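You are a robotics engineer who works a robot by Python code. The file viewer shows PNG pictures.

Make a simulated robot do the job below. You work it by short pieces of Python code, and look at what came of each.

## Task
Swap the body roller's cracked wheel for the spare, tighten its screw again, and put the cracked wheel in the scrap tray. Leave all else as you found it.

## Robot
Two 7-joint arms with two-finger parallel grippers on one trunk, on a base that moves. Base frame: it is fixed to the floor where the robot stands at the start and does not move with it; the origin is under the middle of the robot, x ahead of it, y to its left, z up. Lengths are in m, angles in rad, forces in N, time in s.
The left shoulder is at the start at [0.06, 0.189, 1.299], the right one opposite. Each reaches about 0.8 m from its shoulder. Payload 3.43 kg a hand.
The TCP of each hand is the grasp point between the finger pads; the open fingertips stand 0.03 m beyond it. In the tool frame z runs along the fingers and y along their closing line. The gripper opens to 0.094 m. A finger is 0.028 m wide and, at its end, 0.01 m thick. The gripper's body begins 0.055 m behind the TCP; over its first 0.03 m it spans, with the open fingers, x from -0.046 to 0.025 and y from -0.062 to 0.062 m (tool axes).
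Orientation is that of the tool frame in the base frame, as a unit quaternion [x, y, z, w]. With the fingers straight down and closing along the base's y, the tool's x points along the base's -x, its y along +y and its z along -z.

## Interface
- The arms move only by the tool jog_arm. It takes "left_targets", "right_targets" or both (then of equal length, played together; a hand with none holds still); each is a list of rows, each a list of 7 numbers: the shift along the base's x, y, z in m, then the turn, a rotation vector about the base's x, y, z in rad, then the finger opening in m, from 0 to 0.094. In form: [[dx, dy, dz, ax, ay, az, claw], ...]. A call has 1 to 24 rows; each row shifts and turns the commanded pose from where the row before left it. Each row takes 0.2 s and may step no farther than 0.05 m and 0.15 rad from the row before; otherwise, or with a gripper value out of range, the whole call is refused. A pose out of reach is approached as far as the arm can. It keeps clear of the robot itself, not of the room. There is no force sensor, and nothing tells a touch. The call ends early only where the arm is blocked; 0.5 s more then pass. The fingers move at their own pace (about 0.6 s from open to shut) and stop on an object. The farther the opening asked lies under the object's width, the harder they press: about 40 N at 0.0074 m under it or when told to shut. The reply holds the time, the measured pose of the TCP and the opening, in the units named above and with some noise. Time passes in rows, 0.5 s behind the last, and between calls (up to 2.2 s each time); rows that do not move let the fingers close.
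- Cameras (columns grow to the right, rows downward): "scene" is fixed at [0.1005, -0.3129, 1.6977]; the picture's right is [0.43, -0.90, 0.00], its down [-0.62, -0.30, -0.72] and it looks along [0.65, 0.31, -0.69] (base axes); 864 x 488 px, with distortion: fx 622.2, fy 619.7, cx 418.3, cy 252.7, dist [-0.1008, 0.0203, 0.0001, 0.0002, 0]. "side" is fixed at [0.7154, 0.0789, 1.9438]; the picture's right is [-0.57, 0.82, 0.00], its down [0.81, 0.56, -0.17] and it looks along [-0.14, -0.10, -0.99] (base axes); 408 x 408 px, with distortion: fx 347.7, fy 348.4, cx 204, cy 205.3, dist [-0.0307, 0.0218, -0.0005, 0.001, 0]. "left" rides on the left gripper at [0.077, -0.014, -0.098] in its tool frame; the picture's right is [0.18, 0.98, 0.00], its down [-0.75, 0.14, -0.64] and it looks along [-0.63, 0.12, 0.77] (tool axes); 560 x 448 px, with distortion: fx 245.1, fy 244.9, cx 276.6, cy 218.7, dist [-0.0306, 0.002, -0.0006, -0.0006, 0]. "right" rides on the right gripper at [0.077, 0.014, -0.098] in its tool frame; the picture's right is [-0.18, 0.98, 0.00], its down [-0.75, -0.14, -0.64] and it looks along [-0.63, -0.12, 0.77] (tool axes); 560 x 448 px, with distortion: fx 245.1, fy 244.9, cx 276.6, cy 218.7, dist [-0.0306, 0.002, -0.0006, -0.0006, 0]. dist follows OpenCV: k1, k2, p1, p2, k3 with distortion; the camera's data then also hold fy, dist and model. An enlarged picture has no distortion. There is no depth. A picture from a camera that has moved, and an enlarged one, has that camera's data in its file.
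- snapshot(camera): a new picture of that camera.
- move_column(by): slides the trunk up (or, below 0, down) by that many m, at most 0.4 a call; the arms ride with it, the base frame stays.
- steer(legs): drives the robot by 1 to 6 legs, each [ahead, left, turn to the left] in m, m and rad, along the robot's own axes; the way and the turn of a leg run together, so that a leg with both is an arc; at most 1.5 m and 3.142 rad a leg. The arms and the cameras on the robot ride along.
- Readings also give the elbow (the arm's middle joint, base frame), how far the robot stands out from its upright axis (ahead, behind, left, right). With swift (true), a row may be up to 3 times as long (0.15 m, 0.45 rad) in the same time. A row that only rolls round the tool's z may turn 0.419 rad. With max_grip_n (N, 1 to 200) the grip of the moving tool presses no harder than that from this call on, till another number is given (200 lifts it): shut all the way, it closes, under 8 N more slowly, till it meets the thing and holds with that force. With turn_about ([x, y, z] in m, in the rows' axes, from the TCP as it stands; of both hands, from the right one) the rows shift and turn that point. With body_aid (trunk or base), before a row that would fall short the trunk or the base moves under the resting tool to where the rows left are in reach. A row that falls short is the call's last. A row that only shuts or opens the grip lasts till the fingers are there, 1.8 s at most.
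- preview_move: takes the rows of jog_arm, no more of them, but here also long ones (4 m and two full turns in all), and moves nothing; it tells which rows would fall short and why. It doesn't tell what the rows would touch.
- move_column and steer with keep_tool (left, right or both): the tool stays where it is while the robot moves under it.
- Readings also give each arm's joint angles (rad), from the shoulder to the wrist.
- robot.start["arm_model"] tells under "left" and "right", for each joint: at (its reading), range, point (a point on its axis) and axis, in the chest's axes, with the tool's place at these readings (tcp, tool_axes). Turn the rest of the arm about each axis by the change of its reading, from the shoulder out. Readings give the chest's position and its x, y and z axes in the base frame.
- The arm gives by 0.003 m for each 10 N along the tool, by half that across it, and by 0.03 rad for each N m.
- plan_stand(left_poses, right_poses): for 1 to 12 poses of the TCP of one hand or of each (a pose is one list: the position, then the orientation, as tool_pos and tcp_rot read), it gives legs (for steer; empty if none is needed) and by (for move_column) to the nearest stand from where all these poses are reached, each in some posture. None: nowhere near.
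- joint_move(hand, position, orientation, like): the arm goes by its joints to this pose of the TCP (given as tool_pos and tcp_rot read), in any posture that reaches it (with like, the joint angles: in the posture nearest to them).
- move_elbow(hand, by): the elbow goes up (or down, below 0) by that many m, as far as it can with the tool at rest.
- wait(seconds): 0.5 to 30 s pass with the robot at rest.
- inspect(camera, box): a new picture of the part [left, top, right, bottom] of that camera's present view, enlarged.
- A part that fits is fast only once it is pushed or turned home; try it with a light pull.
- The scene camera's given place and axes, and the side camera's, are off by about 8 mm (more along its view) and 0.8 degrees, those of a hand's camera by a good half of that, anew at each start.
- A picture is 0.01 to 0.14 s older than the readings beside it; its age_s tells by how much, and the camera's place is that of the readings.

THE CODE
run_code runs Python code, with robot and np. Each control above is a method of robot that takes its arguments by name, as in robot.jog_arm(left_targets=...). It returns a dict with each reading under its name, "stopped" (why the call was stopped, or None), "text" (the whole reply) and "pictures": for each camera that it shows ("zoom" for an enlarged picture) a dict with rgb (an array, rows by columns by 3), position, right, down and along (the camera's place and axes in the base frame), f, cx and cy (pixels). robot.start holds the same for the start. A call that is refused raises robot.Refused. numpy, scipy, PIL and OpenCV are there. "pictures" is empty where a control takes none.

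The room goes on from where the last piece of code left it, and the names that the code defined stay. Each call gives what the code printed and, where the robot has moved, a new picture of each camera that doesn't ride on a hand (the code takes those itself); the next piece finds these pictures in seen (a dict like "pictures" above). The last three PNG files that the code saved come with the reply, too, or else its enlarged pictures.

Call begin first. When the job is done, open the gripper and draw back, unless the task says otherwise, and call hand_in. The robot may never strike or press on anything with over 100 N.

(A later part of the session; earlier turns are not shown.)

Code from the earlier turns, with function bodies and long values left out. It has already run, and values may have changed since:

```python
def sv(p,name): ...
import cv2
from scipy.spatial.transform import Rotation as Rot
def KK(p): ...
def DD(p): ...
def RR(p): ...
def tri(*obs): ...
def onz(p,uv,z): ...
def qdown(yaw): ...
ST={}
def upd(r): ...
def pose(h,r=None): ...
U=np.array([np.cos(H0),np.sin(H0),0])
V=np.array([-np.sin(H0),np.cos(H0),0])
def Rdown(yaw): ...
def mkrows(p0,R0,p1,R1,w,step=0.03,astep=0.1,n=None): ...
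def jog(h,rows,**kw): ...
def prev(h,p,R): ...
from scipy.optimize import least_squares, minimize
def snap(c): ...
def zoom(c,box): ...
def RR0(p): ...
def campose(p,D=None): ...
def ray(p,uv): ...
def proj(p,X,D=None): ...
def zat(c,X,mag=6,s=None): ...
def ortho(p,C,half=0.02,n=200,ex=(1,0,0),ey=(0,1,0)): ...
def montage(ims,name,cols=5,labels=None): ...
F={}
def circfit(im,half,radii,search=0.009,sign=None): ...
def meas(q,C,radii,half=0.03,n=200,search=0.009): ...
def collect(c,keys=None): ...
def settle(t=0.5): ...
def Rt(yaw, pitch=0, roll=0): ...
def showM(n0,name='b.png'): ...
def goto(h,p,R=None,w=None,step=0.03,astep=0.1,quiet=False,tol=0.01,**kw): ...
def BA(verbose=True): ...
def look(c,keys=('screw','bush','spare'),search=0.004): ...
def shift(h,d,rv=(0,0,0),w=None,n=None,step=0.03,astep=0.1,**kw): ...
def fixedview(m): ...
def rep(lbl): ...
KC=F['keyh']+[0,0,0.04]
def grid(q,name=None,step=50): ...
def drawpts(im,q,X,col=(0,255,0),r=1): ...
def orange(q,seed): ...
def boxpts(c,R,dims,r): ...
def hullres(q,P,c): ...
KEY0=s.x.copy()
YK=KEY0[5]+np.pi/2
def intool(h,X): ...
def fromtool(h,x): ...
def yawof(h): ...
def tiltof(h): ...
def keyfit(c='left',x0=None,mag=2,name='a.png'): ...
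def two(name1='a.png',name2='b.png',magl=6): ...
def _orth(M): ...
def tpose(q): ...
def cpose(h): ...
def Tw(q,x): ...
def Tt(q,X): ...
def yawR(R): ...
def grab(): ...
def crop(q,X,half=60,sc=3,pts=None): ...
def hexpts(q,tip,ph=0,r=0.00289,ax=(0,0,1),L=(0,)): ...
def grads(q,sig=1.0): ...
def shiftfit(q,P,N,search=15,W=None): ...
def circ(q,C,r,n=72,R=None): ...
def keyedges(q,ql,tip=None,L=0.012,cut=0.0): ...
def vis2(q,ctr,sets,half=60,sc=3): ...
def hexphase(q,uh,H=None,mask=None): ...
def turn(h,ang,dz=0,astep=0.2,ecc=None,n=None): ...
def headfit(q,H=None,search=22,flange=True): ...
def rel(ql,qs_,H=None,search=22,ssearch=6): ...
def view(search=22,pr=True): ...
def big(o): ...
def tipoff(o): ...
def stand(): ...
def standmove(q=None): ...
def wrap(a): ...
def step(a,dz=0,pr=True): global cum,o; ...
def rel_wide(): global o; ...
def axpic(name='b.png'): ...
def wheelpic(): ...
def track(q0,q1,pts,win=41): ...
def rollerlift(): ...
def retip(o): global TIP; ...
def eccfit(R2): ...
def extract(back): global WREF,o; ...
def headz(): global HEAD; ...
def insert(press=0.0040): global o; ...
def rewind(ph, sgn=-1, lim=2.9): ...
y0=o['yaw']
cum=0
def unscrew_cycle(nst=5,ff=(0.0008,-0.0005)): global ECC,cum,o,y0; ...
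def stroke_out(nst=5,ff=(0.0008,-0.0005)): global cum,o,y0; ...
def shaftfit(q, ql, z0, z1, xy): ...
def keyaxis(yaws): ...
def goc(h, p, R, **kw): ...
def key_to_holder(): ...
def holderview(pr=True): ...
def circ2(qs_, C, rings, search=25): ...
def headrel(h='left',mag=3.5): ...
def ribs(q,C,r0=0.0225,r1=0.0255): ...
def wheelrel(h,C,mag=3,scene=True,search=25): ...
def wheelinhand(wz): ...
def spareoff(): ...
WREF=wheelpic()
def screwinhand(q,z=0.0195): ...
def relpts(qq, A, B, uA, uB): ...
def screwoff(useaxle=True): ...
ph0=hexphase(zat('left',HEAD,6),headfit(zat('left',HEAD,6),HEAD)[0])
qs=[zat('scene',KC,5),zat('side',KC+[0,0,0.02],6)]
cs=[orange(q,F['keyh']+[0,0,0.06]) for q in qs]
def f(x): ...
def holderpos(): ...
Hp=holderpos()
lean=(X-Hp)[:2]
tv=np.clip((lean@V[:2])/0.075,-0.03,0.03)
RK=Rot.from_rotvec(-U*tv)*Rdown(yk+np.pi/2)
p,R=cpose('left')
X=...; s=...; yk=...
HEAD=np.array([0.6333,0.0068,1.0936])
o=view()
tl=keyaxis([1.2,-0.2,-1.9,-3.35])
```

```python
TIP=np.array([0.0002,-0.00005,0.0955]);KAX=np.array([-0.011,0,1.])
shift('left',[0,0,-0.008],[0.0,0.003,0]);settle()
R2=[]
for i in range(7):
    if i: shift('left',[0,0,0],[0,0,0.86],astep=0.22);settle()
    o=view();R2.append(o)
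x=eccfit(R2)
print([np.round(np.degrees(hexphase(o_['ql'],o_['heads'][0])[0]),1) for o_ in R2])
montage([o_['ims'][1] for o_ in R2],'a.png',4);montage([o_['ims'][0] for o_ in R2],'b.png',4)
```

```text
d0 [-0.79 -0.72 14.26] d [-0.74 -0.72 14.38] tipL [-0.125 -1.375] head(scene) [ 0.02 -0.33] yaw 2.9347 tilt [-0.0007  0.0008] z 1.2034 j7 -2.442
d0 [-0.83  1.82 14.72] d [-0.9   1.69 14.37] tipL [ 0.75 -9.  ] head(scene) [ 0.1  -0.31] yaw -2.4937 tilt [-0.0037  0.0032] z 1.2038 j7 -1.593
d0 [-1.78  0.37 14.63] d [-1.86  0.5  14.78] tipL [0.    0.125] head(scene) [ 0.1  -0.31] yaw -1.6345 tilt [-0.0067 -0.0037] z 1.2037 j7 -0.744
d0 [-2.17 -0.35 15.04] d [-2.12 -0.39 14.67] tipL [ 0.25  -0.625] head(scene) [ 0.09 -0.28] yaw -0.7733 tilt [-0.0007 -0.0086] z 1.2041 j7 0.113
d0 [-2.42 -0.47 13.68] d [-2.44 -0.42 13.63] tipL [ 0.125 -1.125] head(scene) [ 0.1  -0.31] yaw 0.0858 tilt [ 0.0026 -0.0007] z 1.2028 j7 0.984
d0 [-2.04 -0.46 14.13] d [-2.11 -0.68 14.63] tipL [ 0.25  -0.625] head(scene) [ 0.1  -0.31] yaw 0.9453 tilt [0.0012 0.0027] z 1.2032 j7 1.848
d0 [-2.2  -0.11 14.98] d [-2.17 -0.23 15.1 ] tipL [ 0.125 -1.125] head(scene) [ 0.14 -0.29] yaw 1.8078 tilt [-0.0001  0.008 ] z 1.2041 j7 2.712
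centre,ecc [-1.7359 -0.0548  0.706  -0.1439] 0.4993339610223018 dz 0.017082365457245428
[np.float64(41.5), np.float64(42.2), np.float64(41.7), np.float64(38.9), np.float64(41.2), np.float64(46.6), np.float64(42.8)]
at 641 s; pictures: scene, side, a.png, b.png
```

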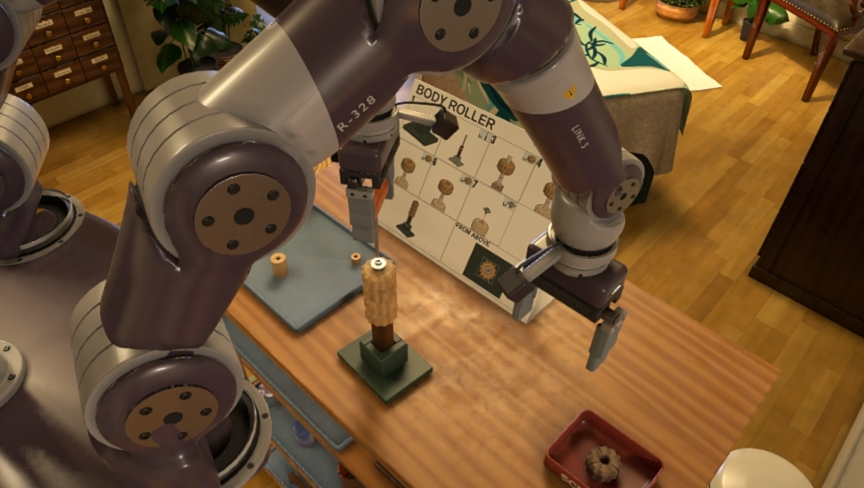

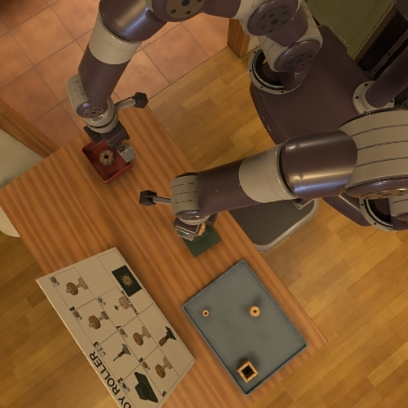

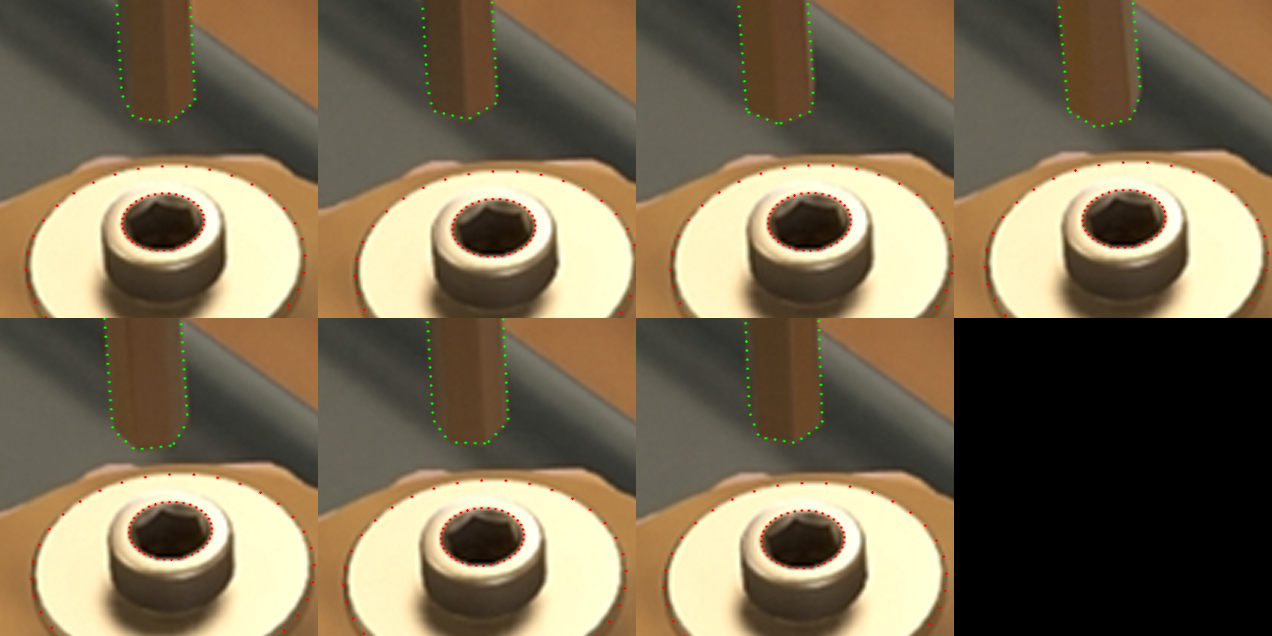

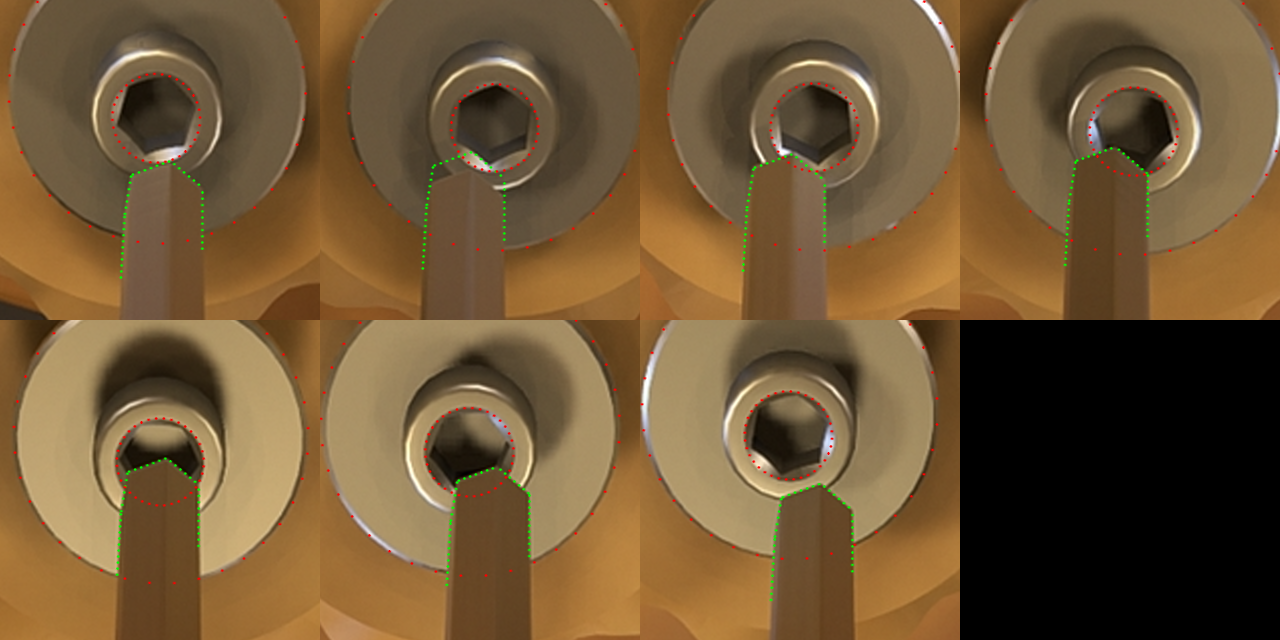

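```python
TIP=np.array([0.00035,-0.00003,0.0955]);ECC=np.array([0.00045,0,0])
WP=proj(WREF,np.array([0.6332,0.0065,1.0887])+np.array([[-0.02,-0.012,-0.058],[-0.005,-0.024,-0.058],[-0.02,-0.012,-0.082],[-0.024,0.0,-0.082]]))
def stroke_in(nst=5,tot=None,out=True):
    global y0,cum,o
    dep=insert();ims=big(o)
    if dep>1.8:
        if np.linalg.norm(o['hs'][:2])>0.0009:
            shift('left',[-0.6*o['hs'][0],-0.6*o['hs'][1],0]);settle();o=view(pr=False)
        y0=o['yaw'];cum=0
        if tot is None:tot=-2.88-ST['left_joint angles'][6]
        ok=True
        for i,a in enumerate([tot/nst]*nst):
            lag,sa=step(a,dz=a/6283)
            if abs(sa)>2 or abs(lag)>0.015:ok=False;break
        ims+=big(o)
        if ok and out:
            if extract(0.2): print(headz())
            ims+=o['ims']
    montage(ims,'a.png',2);sv(o['qs'],'b.png')
stroke_in(nst=8)
```

```text
pre-insert d0 [ 0.55 -0.1   3.37] d [ 0.63 -0.33  3.84] tipL [0.  0.5] tries 5
inserted: depth [2.7 0. ] z -3.84 head [ 0.84 -0.97]
-0.699 lag -0.0059 j7 2.019 w 0.0783 depth [ 3.08 -0.04] head [ 0.01 -0.89] stand 0.02 [ 0.01 -0.01] z 1.1852
-1.397 lag -0.0 j7 1.306 w 0.0783 depth [ 2.88 -0.  ] head [-0.26 -1.47] stand 0.02 [ 0.02 -0.01] z 1.1855
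-2.096 lag -0.0023 j7 0.611 w 0.0783 depth [ 3.18 -0.02] head [-0.59 -1.65] stand 0.02 [ 0.02 -0.  ] z 1.185
-2.795 lag -0.003 j7 -0.089 w 0.0783 depth [3.29 0.01] head [-1.38 -1.74] stand 0.02 [ 0.02 -0.01] z 1.1847
-3.494 lag 0.0037 j7 -0.799 w 0.0783 depth [ 3.13 -0.06] head [-2.02 -0.97] stand 0.02 [ 0.02 -0.01] z 1.1857
-4.192 lag -0.0019 j7 -1.489 w 0.0783 depth [ 3.19 -0.01] head [-1.08 -0.39] stand 0.02 [ 0.01 -0.02] z 1.1855
-4.891 lag -0.0015 j7 -2.183 w 0.0783 depth [3.24 0.01] head [-1.07 -0.21] stand 0.03 [ 0.01 -0.02] z 1.1849
-5.59 lag -0.0039 j7 -2.876 w 0.0783 depth [ 3.28 -0.01] head [-0.95 -0.62] stand 0.02 [ 0.01 -0.  ] z 1.1841
out: d [-1.38 -0.07  9.76] d0 [-1.45  0.09  9.69] tipL [-0.375  1.25 ] head [-0.64 -0.88] socket phase [32.4477 31.    ] key phase 34.91612462463854
[0.6335 0.0065 1.0926]
at 670 s; pictures: scene, side, a.png, b.png
```

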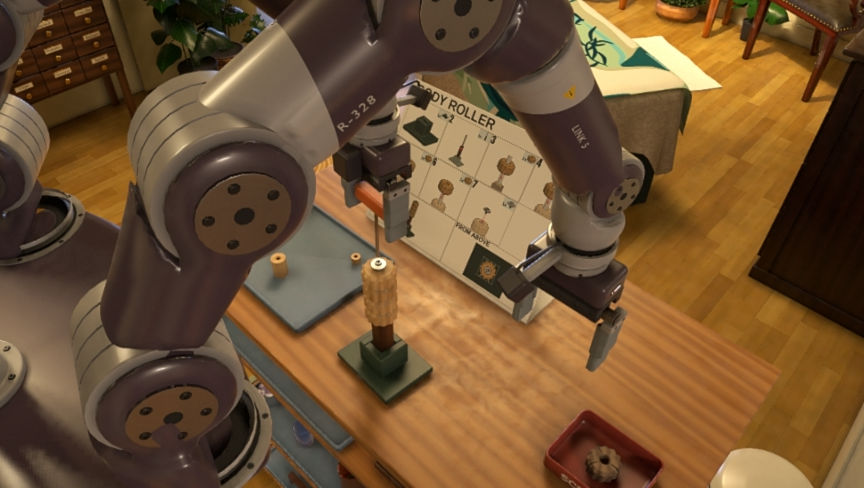

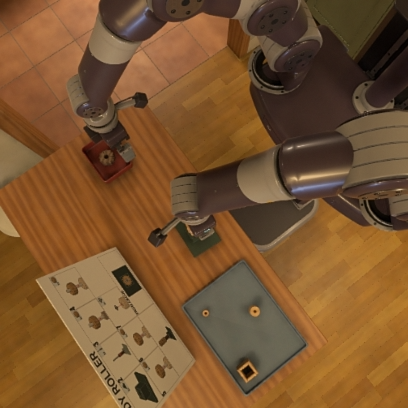

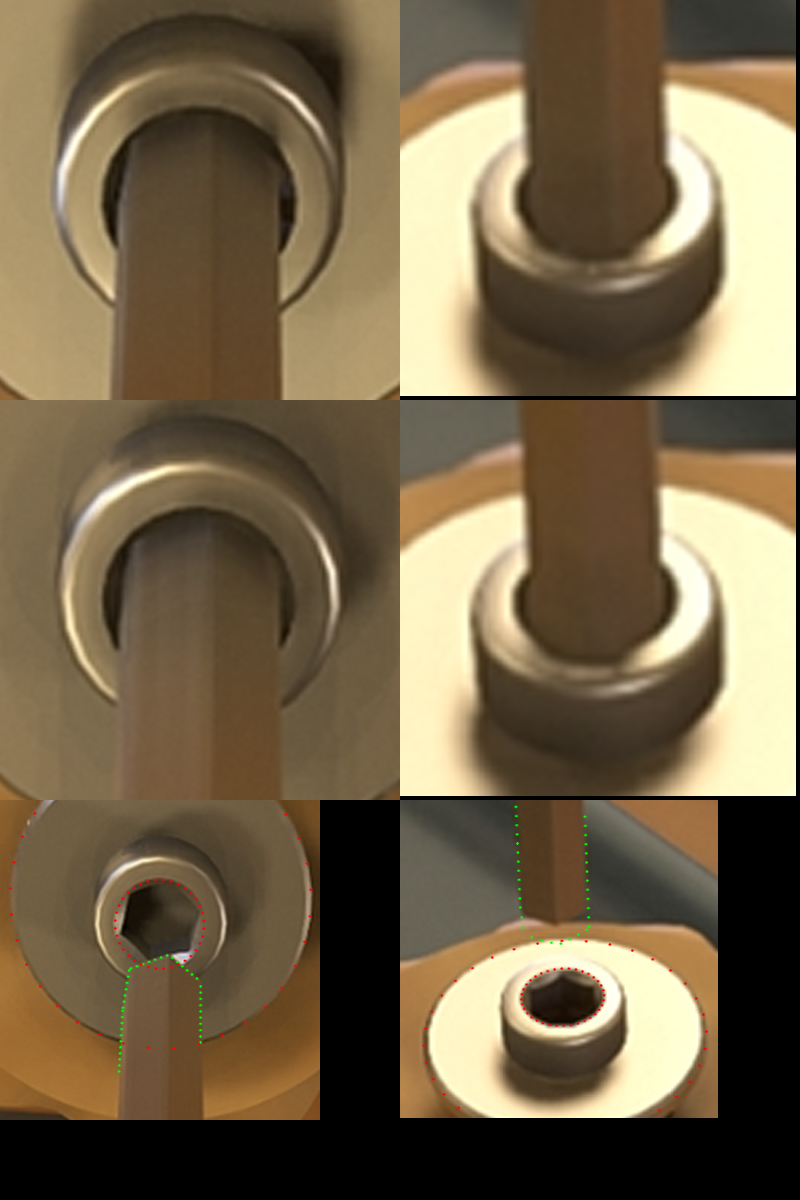

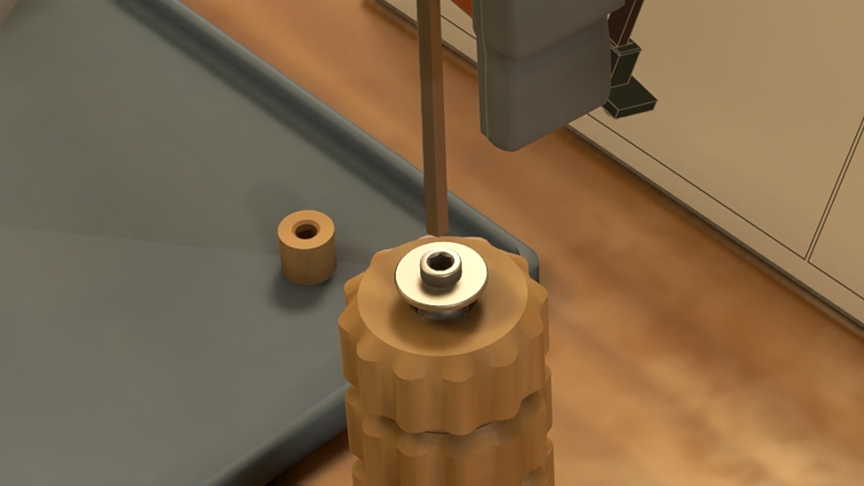

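```python
HEAD=np.array([0.6332,0.0065,1.0928])
def cycle_in(nst=5,**kw):
    global o,ECC,TIP
    shift('left',[0,0,0.003]);t=rewind(o['ph'][0],sgn=1,lim=2.93);o=view(pr=False)
    if np.abs(o['tips'][0]).max()<7:retip(o)
    else: print('tip fit doubtful',o['tips'][0])
    ECC=np.array([TIP[0]+0.0001,0,0])
    print('TIP',TIP,'rewind',round(t,3),'dz',round((o['d'][2]-o['d0'][2])*1e3,2),ST['left_joint angles'])
    stroke_in(nst,**kw)
cycle_in()
if 'ph' in o: cycle_in()
```

```text
TIP [0.0003 0.     0.0955] rewind 5.193 dz 0.88 [-0.576, 0.358, 0.456, 1.543, -0.007, 0.789, 2.513]
pre-insert d0 [0.11 0.05 4.45] d [ 0.12 -0.03  4.5 ] tipL [0.125 0.125] tries 2
inserted: depth [ 2.72 -0.14] z -3.25 head [-0.17 -0.63]
-1.08 lag 0.0039 j7 1.429 w 0.0783 depth [2.67 0.02] head [ 0.04 -0.37] stand 0.02 [ 0.01 -0.  ] z 1.1857
-2.161 lag 0.0071 j7 0.344 w 0.0783 depth [2.93 0.03] head [-0.24 -0.56] stand 0.02 [ 0.01 -0.  ] z 1.1846
-3.241 lag 0.0054 j7 -0.735 w 0.0783 depth [ 3.08 -0.05] head [-0.72  0.04] stand 0.02 [ 0.01 -0.01] z 1.1835
-4.322 lag 0.0048 j7 -1.817 w 0.0783 depth [ 3.13 -0.02] head [-0.87 -0.24] stand 0.02 [ 0.01 -0.01] z 1.1833
-5.402 lag 0.0024 j7 -2.883 w 0.0783 depth [ 3.25 -0.04] head [-0.9  -0.29] stand 0.02 [ 0.01 -0.02] z 1.1837
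out: d [-0.27  0.27  8.59] d0 [-0.63  0.49  7.71] tipL [-0.5   0.75] head [-0.56 -0.3 ] socket phase [33.068 33.   ] key phase 34.279010515956294
[0.6332 0.0065 1.0922]
TIP [0.0003 0.     0.0955] rewind 5.215 dz 0.13 [-0.578, 0.361, 0.459, 1.541, -0.014, 0.784, 2.529]
pre-insert d0 [0.59 0.63 2.58] d [0.67 0.14 3.79] tipL [-0.125 -0.125] tries 5
Traceback (most recent call last):
  File "code81", line 12, in <module>
    if 'ph' in o: cycle_in()
                  ~~~~~~~~^^
  File "code81", line 10, in cycle_in
    stroke_in(nst,**kw)
    ~~~~~~~~~^^^^^^^^^^
  File "code80", line 6, in stroke_in
    dep=insert();ims=big(o)
  File "code45", line 11, in insert
    if np.linalg.norm(o['d0'][:2])>0.0007: raise RuntimeError('not centred')
                                           ^^^^^^^^^^^^^^^^^^^^^^^^^^^^^^^^^
RuntimeError: not centred
at 709 s; pictures: scene, side, a.png, b.png
```

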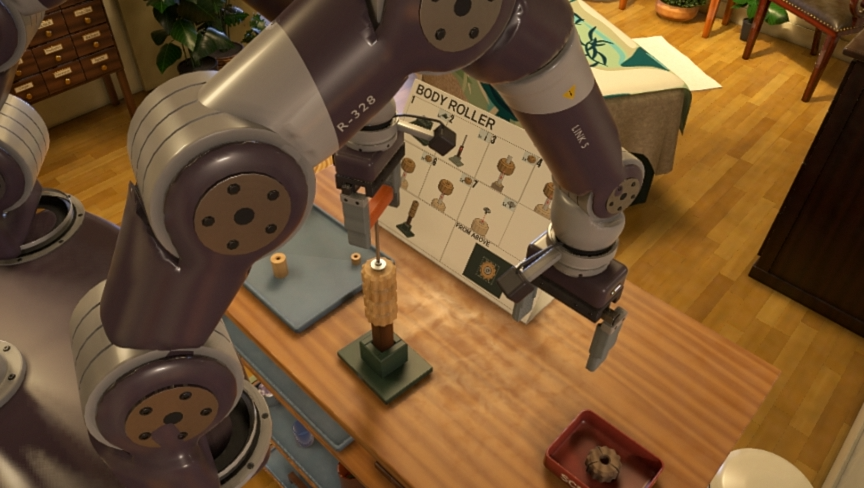

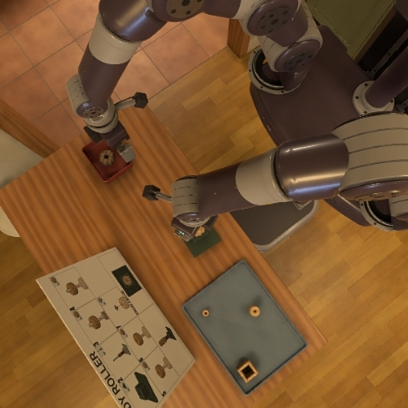

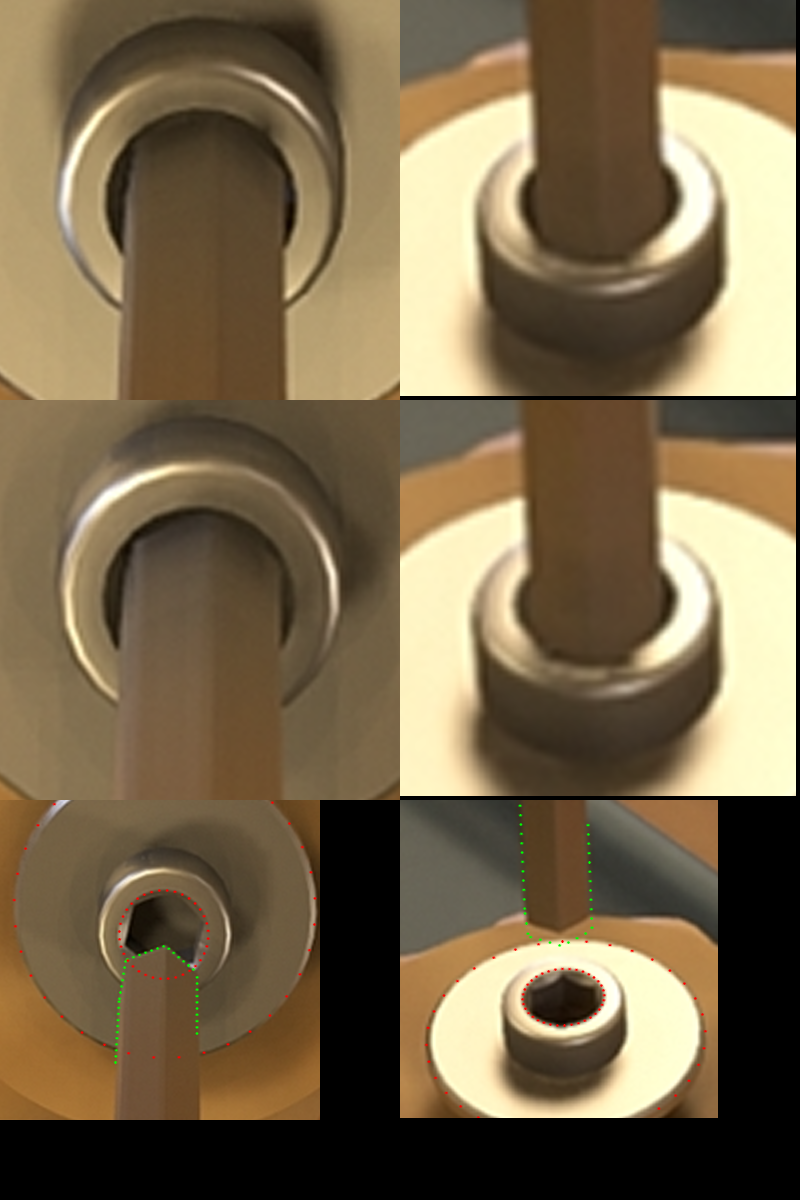

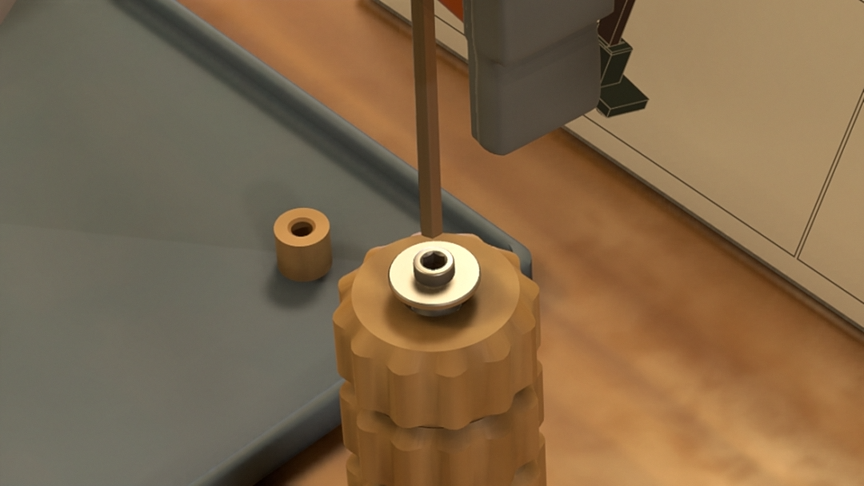

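```python
def insert(press=0.0040):
    global o
    o=view(pr=False)
    for zt in(0.006,0.003):
        if o['d0'][2]>zt+0.0015:
            shift('left',[-o['d0'][0],-o['d0'][1],zt-o['d0'][2]]);settle();o=view(pr=False)
    for k in range(12):
        if np.linalg.norm(o['d0'][:2])<0.00042+0.00002*k:break
        shift('left',[-0.5*o['d0'][0],-0.5*o['d0'][1],0]);settle();o=view(pr=False)
    print('pre-insert d0',np.round(o['d0']*1e3,2),'d',np.round(o['d']*1e3,2),'tipL',o['tips'][0],'tries',k)
    if np.linalg.norm(o['d0'][:2])>0.0007: raise RuntimeError('not centred')
    shift('left',[0,0,-o['d0'][2]-press],n=4);settle();o=view(pr=False)
    dep=tipoff(o);print('inserted: depth',dep,'z',np.round(o['d0'][2]*1e3,2),'head',np.round(o['hs'][:2]*1e3,2))
    return dep[0]
stroke_in()
if 'ph' in o: cycle_in()
```

```text
pre-insert d0 [-0.18  0.43  3.07] d [-0.14  0.14  3.6 ] tipL [ 0.25  -0.125] tries 3
inserted: depth [2.47 0.  ] z -3.1 head [-0.32  0.66]
-1.082 lag 0.0066 j7 1.442 w 0.0783 depth [2.35 0.06] head [-0.69  0.16] stand 0.02 [ 0.01 -0.01] z 1.184
-2.165 lag 0.0021 j7 0.354 w 0.0783 depth [2.47 0.08] head [-1.52  1.29] stand 0.02 [ 0.01 -0.01] z 1.1846
-3.247 lag 0.003 j7 -0.73 w 0.0783 depth [2.44 0.13] head [-1.65  1.19] stand 0.02 [ 0.01 -0.02] z 1.184
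-4.33 lag 0.005 j7 -1.817 w 0.0783 depth [2.47 0.02] head [-0.35  1.2 ] stand 0.02 [ 0.01 -0.01] z 1.184
-5.412 lag 0.0018 j7 -2.89 w 0.0783 depth [ 2.57 -0.  ] head [-1.28  0.83] stand 0.02 [ 0.01 -0.01] z 1.1837
out: d [-0.92  2.37  7.93] d0 [-0.72  2.42  8.59] tipL [ 0.25  -2.625] head [-0.79 -0.66] socket phase [31.824 32.   ] key phase 34.12305271462205
[0.6333 0.0064 1.0912]
TIP [0.0005 0.     0.0955] rewind 5.194 dz 0.5 [-0.569, 0.353, 0.463, 1.548, -0.003, 0.78, 2.494]
pre-insert d0 [0.42 0.02 3.63] d [ 0.47 -0.27  4.24] tipL [0.5   0.375] tries 1
inserted: depth [2.88 0.06] z -4.0 head [ 1.2 -1.3]
-1.076 lag 0.003 j7 1.424 w 0.0783 depth [2.97 0.02] head [-0.36 -0.23] stand 0.02 [ 0.01 -0.  ] z 1.1821
-2.152 lag 0.0039 j7 0.337 w 0.0783 depth [2.9 0. ] head [-0.4  -0.22] stand 0.02 [ 0.01 -0.  ] z 1.183
-3.229 lag 0.0053 j7 -0.742 w 0.0783 depth [3.27 0.04] head [-0.67  0.61] stand 0.02 [ 0.01 -0.01] z 1.1827
-4.305 lag 0.0001 j7 -1.81 w 0.0783 depth [3.11 0.06] head [-0.41  0.37] stand 0.02 [ 0.   -0.01] z 1.1827
-5.381 lag 0.0022 j7 -2.882 w 0.0783 depth [ 3.2  -0.02] head [-0.33  0.19] stand 0.02 [ 0.   -0.01] z 1.183
out: d [-0.36  1.57  8.15] d0 [-0.19  1.71  8.83] tipL [-0.125  1.25 ] head [-0.67 -0.63] socket phase [34.2314 33.    ] key phase 34.884917642579
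[0.6333 0.0064 1.0903]
at 756 s; pictures: scene, side, a.png, b.png
```

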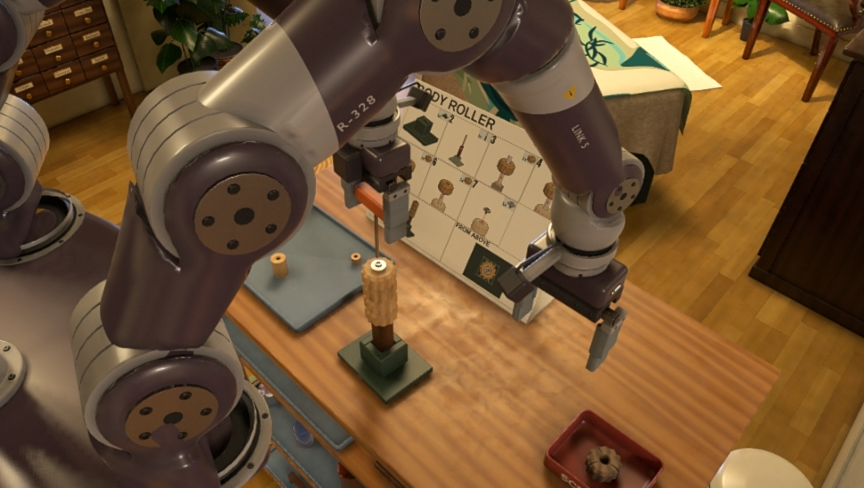

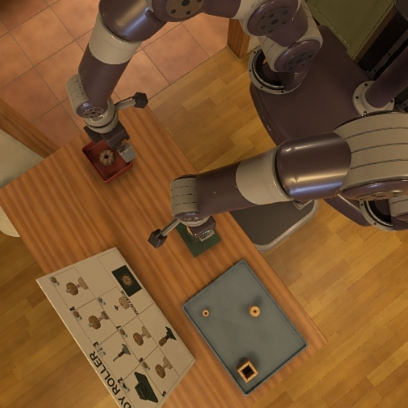

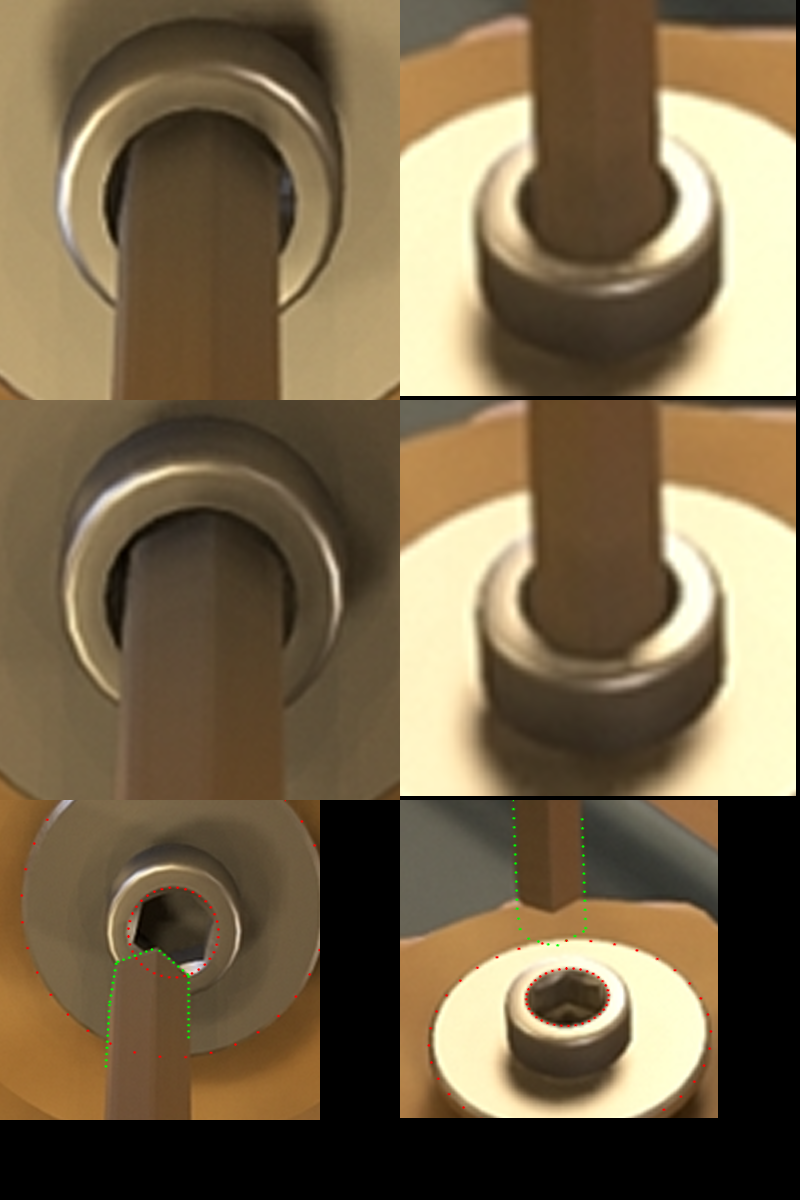

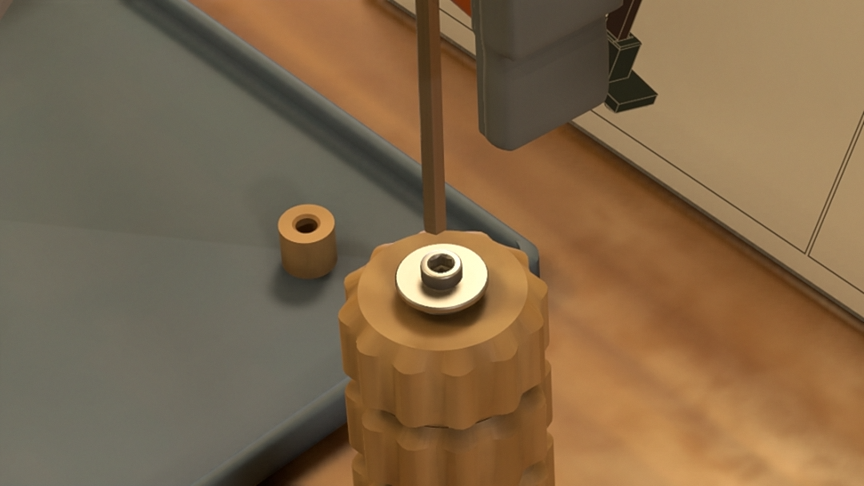

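```python
cycle_in(nst=6)
if 'ph' in o and HEAD[2]>1.0892: cycle_in(nst=8,tot=-3.9)
```

```text
TIP [0.0004 0.     0.0955] rewind 5.225 dz 0.21 [-0.569, 0.358, 0.464, 1.538, -0.003, 0.782, 2.539]
pre-insert d0 [-0.42  0.04  2.67] d [-0.35 -0.32  3.46] tipL [0.75  0.125] tries 3
inserted: depth [ 2.69 -0.05] z -3.04 head [-0.48 -1.02]
-0.904 lag -0.0092 j7 1.649 w 0.0783 depth [2.74 0.  ] head [-0.21 -1.01] stand 0.02 [ 0.01 -0.01] z 1.1815
-1.808 lag -0.0082 j7 0.738 w 0.0783 depth [2.5  0.06] head [-0.16 -1.13] stand 0.02 [0.01 0.  ] z 1.1825
-2.712 lag -0.0064 j7 -0.169 w 0.0783 depth [2.52 0.08] head [-1.   -0.41] stand 0.02 [ 0.01 -0.01] z 1.1832
-3.617 lag -0.0049 j7 -1.079 w 0.0783 depth [2.66 0.05] head [-0.62 -0.37] stand 0.02 [ 0.   -0.01] z 1.1809
-4.521 lag -0.0068 j7 -1.976 w 0.0783 depth [2.39 0.09] head [-0.66 -0.46] stand 0.02 [ 0.   -0.01] z 1.182
-5.425 lag -0.0062 j7 -2.871 w 0.0783 depth [2.28 0.03] head [-0.44 -1.1 ] stand 0.02 [ 0.01 -0.01] z 1.1814
out: d [ 0.54 -0.3  11.78] d0 [ 0.24 -0.16 10.99] tipL [-0.125 -0.5  ] head [-0.69 -0.31] socket phase [35.3196 34.    ] key phase 35.033205811738036
[0.6332 0.0066 1.0896]
TIP [0.0007 0.0001 0.0955] rewind 5.243 dz 0.37 [-0.574, 0.356, 0.466, 1.541, -0.009, 0.778, 2.564]
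pre-insert d0 [ 0.14 -0.07  4.31] d [ 0.19 -0.3   4.8 ] tipL [0.125 0.125] tries 1
inserted: depth [ 2.98 -0.06] z -3.94 head [-0.61 -0.47]
-0.487 lag -0.0069 j7 2.082 w 0.0783 depth [ 2.99 -0.02] head [-0.09  0.09] stand 0.02 [ 0.01 -0.  ] z 1.1807
-0.975 lag -0.0028 j7 1.59 w 0.0783 depth [ 3.03 -0.02] head [-0.09 -0.48] stand 0.01 [ 0. -0.] z 1.1805
-1.462 lag -0.0067 j7 1.101 w 0.0783 depth [2.89 0.01] head [-0.34  0.12] stand 0.02 [ 0.   -0.01] z 1.1819
-1.95 lag -0.0082 j7 0.613 w 0.0783 depth [2.7  0.03] head [-0.61  0.2 ] stand 0.02 [ 0.   -0.01] z 1.1807
-2.438 lag -0.0068 j7 0.124 w 0.0783 depth [2.92 0.02] head [-0.83  0.15] stand 0.02 [ 0.01 -0.  ] z 1.181
-2.925 lag -0.0012 j7 -0.374 w 0.0783 depth [ 2.95 -0.01] head [-1.    0.23] stand 0.01 [ 0. -0.] z 1.1808
-3.412 lag -0.0075 j7 -0.859 w 0.0783 depth [2.79 0.04] head [-0.79  0.77] stand 0.02 [ 0.   -0.01] z 1.1813
-3.9 lag -0.0037 j7 -1.347 w 0.0783 depth [ 3.   -0.01] head [-0.44  0.23] stand 0.02 [ 0.   -0.01] z 1.1808
out: d [ 0.65  0.47 10.86] d0 [0.55 0.11 9.92] tipL [0.375 0.875] head [-0.49 -0.43] socket phase [57.0028 57.    ] key phase 3.1711337470234633
[0.6332 0.0064 1.0889]
at 811 s; pictures: scene, side, a.png, b.png
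```

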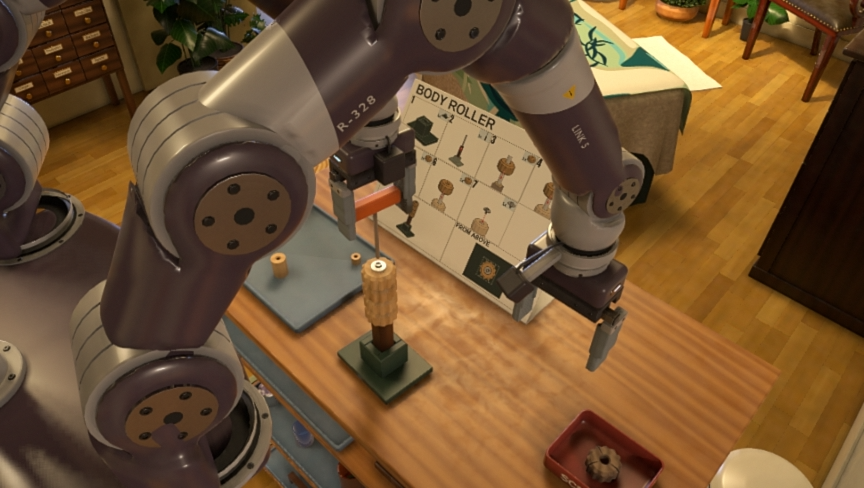

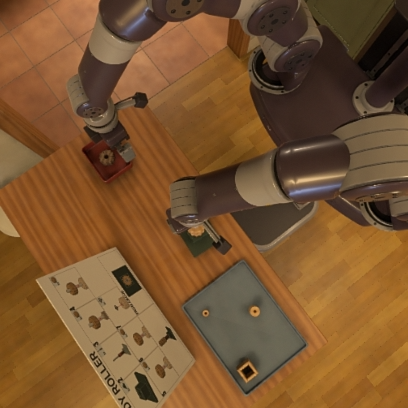

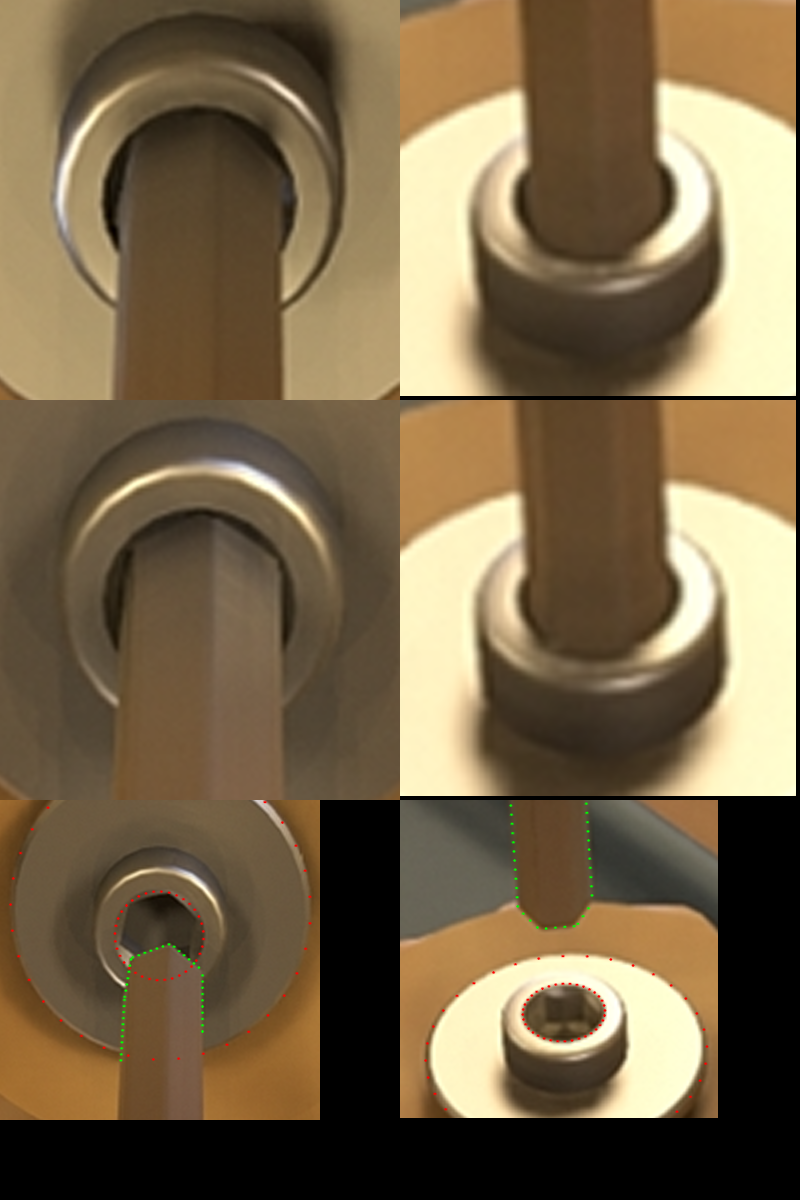

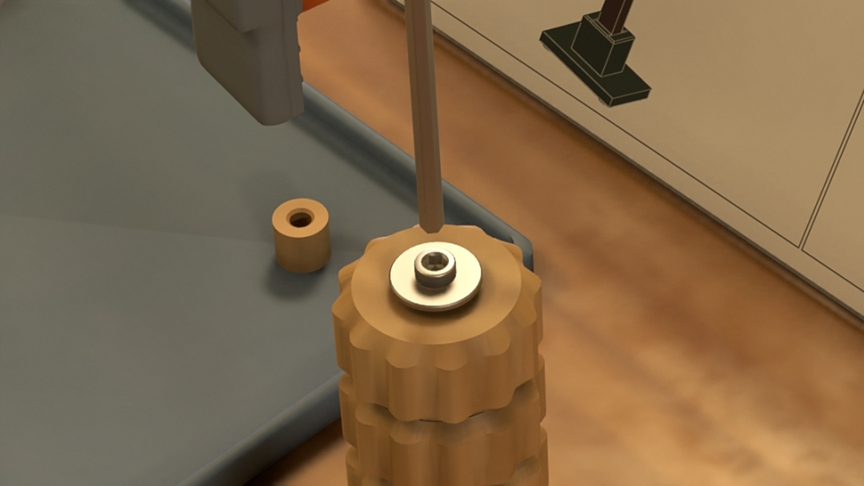

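```python
shift('left',[0,0,0.003]);t=rewind(o['ph'][0],sgn=1,lim=2.5);o=view()
if np.abs(o['tips'][0]).max()<4:retip(o)
dep=insert(0.0045)
if np.linalg.norm(o['hs'][:2])>0.0008:
    shift('left',[-0.6*o['hs'][0],-0.6*o['hs'][1],0]);settle();o=view(pr=False)
y0=o['yaw'];cum=0;LOG=[]
def handlepic():
    return zoom('left',[180,150,380,310])
HREF=handlepic()
def handleslip():
    q=handlepic();out=[]
    for im in(HREF,q):
        a=cv2.GaussianBlur(im['rgb'].astype(np.float32),(0,0),0.8);m=(a[...,1]/(a[...,0]+1)<0.5)&(a[...,0]>60)
        out.append([np.argmax(m[40:,x0:x0+30].mean(1)>0.5)+40 for x0 in(110,400)])
    return np.array(out[1])-np.array(out[0])
if dep>1.8:
    for i in range(22):
        lag,sa=step(-0.15 if i<5 else -0.06,dz=-0.00001)
        base=np.median([l for c,l in LOG[:5]])
        if abs(sa)>1.5 or (i>=5 and lag-base<-0.010) or lag<-0.02:break
print('base',base,'slip',handleslip())
montage(big(o),'a.png',2);sv(handlepic(),'b.png')
```

```text
d0 [ 0.11  0.26 12.58] d [ 0.04  0.01 13.09] tipL [0.125 0.75 ] head(scene) [ 0.08 -0.06] yaw 0.9933 tilt [0.0027 0.0032] z 1.197 j7 1.888
pre-insert d0 [ 0.37 -0.01  4.27] d [ 0.27 -0.24  4.92] tipL [0. 0.] tries 0
inserted: depth [ 2.82 -0.07] z -3.92 head [-0.28 -0.96]
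-0.15 lag -0.0071 j7 1.747 w 0.0783 depth [ 3.04 -0.02] head [ 0.03 -0.25] stand 0.01 [ 0.01 -0.  ] z 1.1804
-0.3 lag -0.0061 j7 1.595 w 0.0783 depth [ 3.02 -0.01] head [-0.02 -0.25] stand 0.01 [0.01 0.01] z 1.1806
-0.45 lag -0.009 j7 1.449 w 0.0783 depth [ 3.01 -0.01] head [-0.01 -0.17] stand 0.01 [ 0.   -0.01] z 1.181
-0.6 lag -0.0022 j7 1.292 w 0.0783 depth [2.91 0.02] head [ 0.01 -0.3 ] stand 0.01 [0. 0.] z 1.1799
-0.75 lag -0.0075 j7 1.145 w 0.0783 depth [2.79 0.01] head [-0.1  -0.19] stand 0.01 [ 0. -0.] z 1.1805
-0.81 lag -0.0027 j7 1.079 w 0.0783 depth [2.92 0.02] head [-0.06 -0.07] stand 0.01 [0.01 0.  ] z 1.1807
-0.87 lag -0.0044 j7 1.019 w 0.0783 depth [2.92 0.  ] head [-0.1  -0.09] stand 0.01 [ 0.01 -0.01] z 1.1796
-0.93 lag -0.0053 j7 0.962 w 0.0783 depth [2.91 0.02] head [-0.21 -0.15] stand 0.01 [ 0.01 -0.01] z 1.1803
-0.99 lag -0.0067 j7 0.902 w 0.0783 depth [ 3.13 -0.  ] head [-0.16 -0.05] stand 0.01 [ 0.01 -0.  ] z 1.1799
-1.05 lag -0.0025 j7 0.84 w 0.0783 depth [3.04 0.01] head [-0.41 -0.22] stand 0.01 [ 0.   -0.01] z 1.1806
-1.11 lag -0.0039 j7 0.782 w 0.0783 depth [ 3.19 -0.05] head [-0.27 -0.12] stand 0.02 [ 0.   -0.01] z 1.1803
-1.17 lag -0.0115 j7 0.728 w 0.0783 depth [ 3.04 -0.  ] head [-0.32 -0.11] stand 0.01 [ 0.01 -0.01] z 1.1807
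-1.23 lag -0.0112 j7 0.675 w 0.0783 depth [3.13 0.01] head [-0.54 -0.16] stand 0.01 [ 0.   -0.01] z 1.1801
-1.29 lag -0.0081 j7 0.606 w 0.0783 depth [ 3.11 -0.01] head [-0.31 -0.14] stand 0.01 [ 0.01 -0.  ] z 1.1807
-1.35 lag -0.0104 j7 0.552 w 0.0783 depth [ 3.13 -0.01] head [-0.51 -0.01] stand 0.01 [ 0. -0.] z 1.1807
-1.41 lag -0.0118 j7 0.489 w 0.0783 depth [ 3.02 -0.01] head [-0.48 -0.06] stand 0.01 [0. 0.] z 1.181
-1.47 lag -0.0132 j7 0.428 w 0.0783 depth [ 2.95 -0.02] head [-0.4   0.05] stand 0.01 [ 0.   -0.01] z 1.1819
-1.53 lag -0.0149 j7 0.365 w 0.0783 depth [ 2.97 -0.01] head [-0.48  0.04] stand 0.01 [0. 0.] z 1.1801
-1.59 lag -0.0157 j7 0.302 w 0.0783 depth [ 2.78 -0.03] head [-0.4   0.05] stand 0.0 [-0. -0.] z 1.1796
-1.65 lag -0.0162 j7 0.253 w 0.0783 depth [ 2.62 -0.02] head [-0.34  0.22] stand -0.0 [-0.    0.01] z 1.18
-1.71 lag -0.0206 j7 0.192 w 0.0783 depth [1.53 0.05] head [-0.44  0.23] stand -0.0 [-0.01  0.  ] z 1.1802
base -0.007124508725570244 slip [-1  0]
at 841 s; pictures: scene, side, a.png, b.png
```

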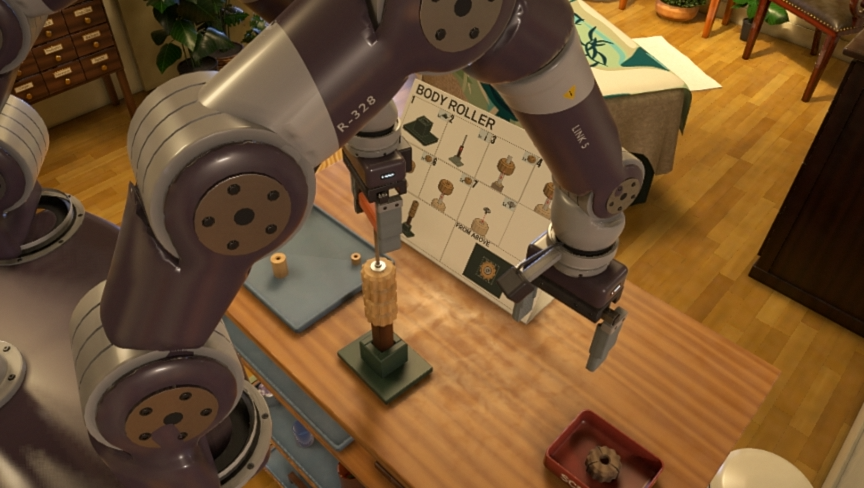

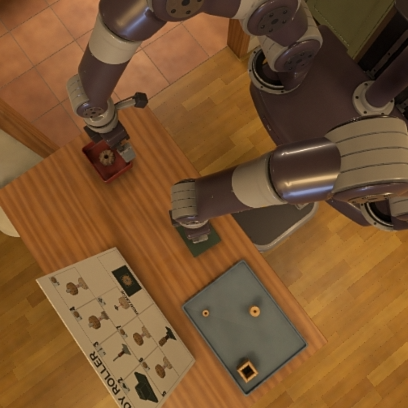

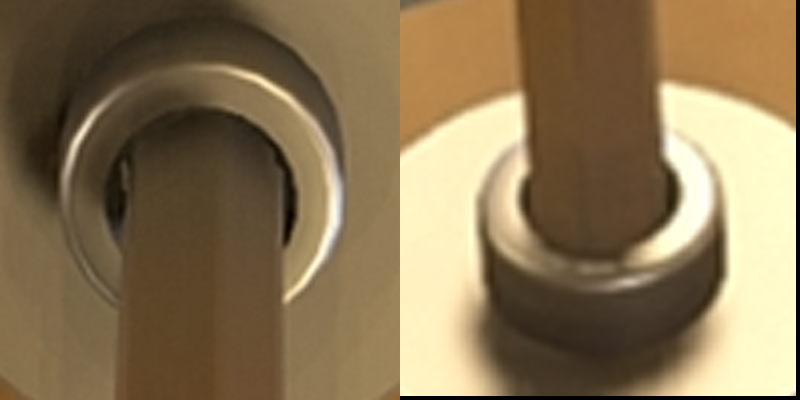

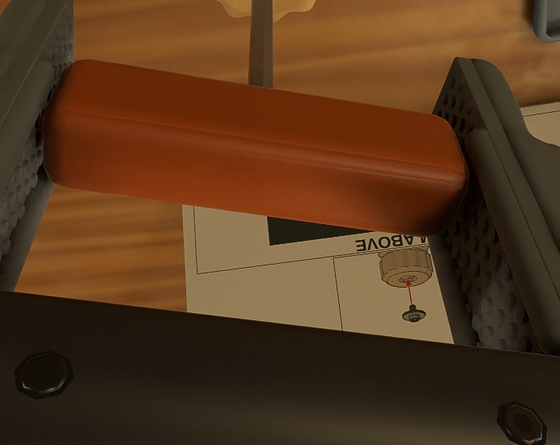

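```python
for i in range(3):
    lag,sa=step(-0.015)
    if lag<-0.024 or abs(sa)>1:break
print('slip',handleslip())
montage(big(o),'a.png',2)
```

```text
-1.725 lag -0.0192 j7 0.173 w 0.0783 depth [0.94 0.1 ] head [-0.47  0.21] stand -0.01 [-0.01  0.01] z 1.1788
-1.74 lag -0.0184 j7 0.162 w 0.0783 depth [0.32 0.1 ] head [-0.2   0.23] stand -0.01 [-0.02  0.  ] z 1.1797
-1.755 lag -0.0211 j7 0.147 w 0.0783 depth [0.64 0.1 ] head [-0.39  0.42] stand -0.01 [-0.02  0.01] z 1.1812
slip [-1  0]
at 844 s; pictures: scene, side, a.png
```

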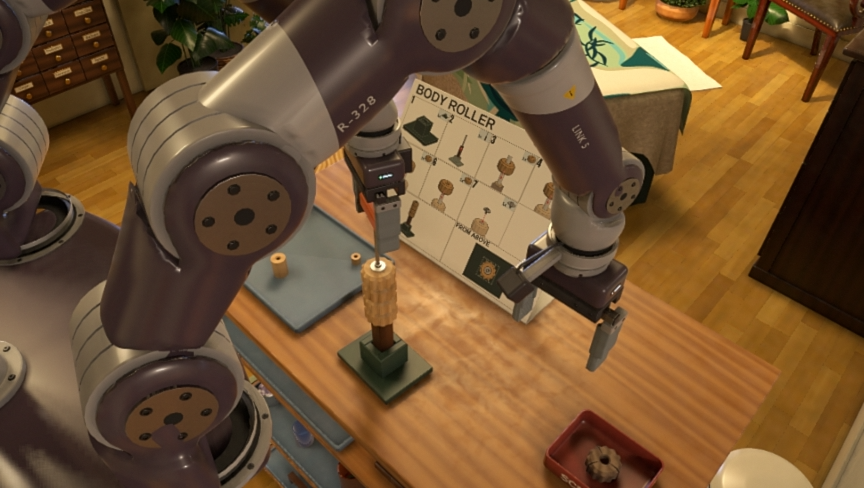

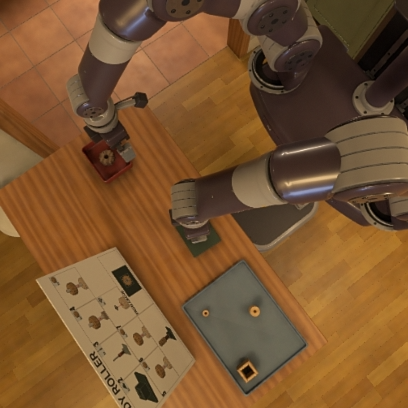

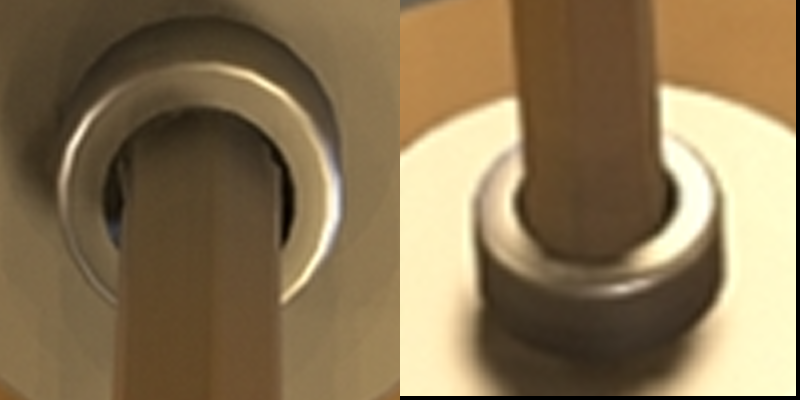

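```python
for i in range(4):
    lag,sa=step(-0.03)
    if lag<-0.0245 or abs(sa)>1 or tipoff(o)[0]<-3:break
print('slip',handleslip())
montage(big(o),'a.png',2);sv(handlepic(),'b.png')
```

```text
-1.785 lag -0.0179 j7 0.113 w 0.0783 depth [1.26 0.07] head [-0.51  0.46] stand -0.02 [-0.02  0.01] z 1.1808
-1.815 lag -0.0167 j7 0.082 w 0.0783 depth [1.08 0.07] head [-0.35  0.81] stand -0.02 [-0.03  0.02] z 1.1809
-1.845 lag -0.013 j7 0.054 w 0.0783 depth [1.7  0.05] head [-0.8   0.88] stand -0.03 [-0.04  0.01] z 1.1802
-1.875 lag -0.0079 j7 0.017 w 0.0783 depth [1.9  0.08] head [-0.72  1.09] stand -0.03 [-0.04  0.02] z 1.1804
slip [0 0]
at 848 s; pictures: scene, side, a.png, b.png
```

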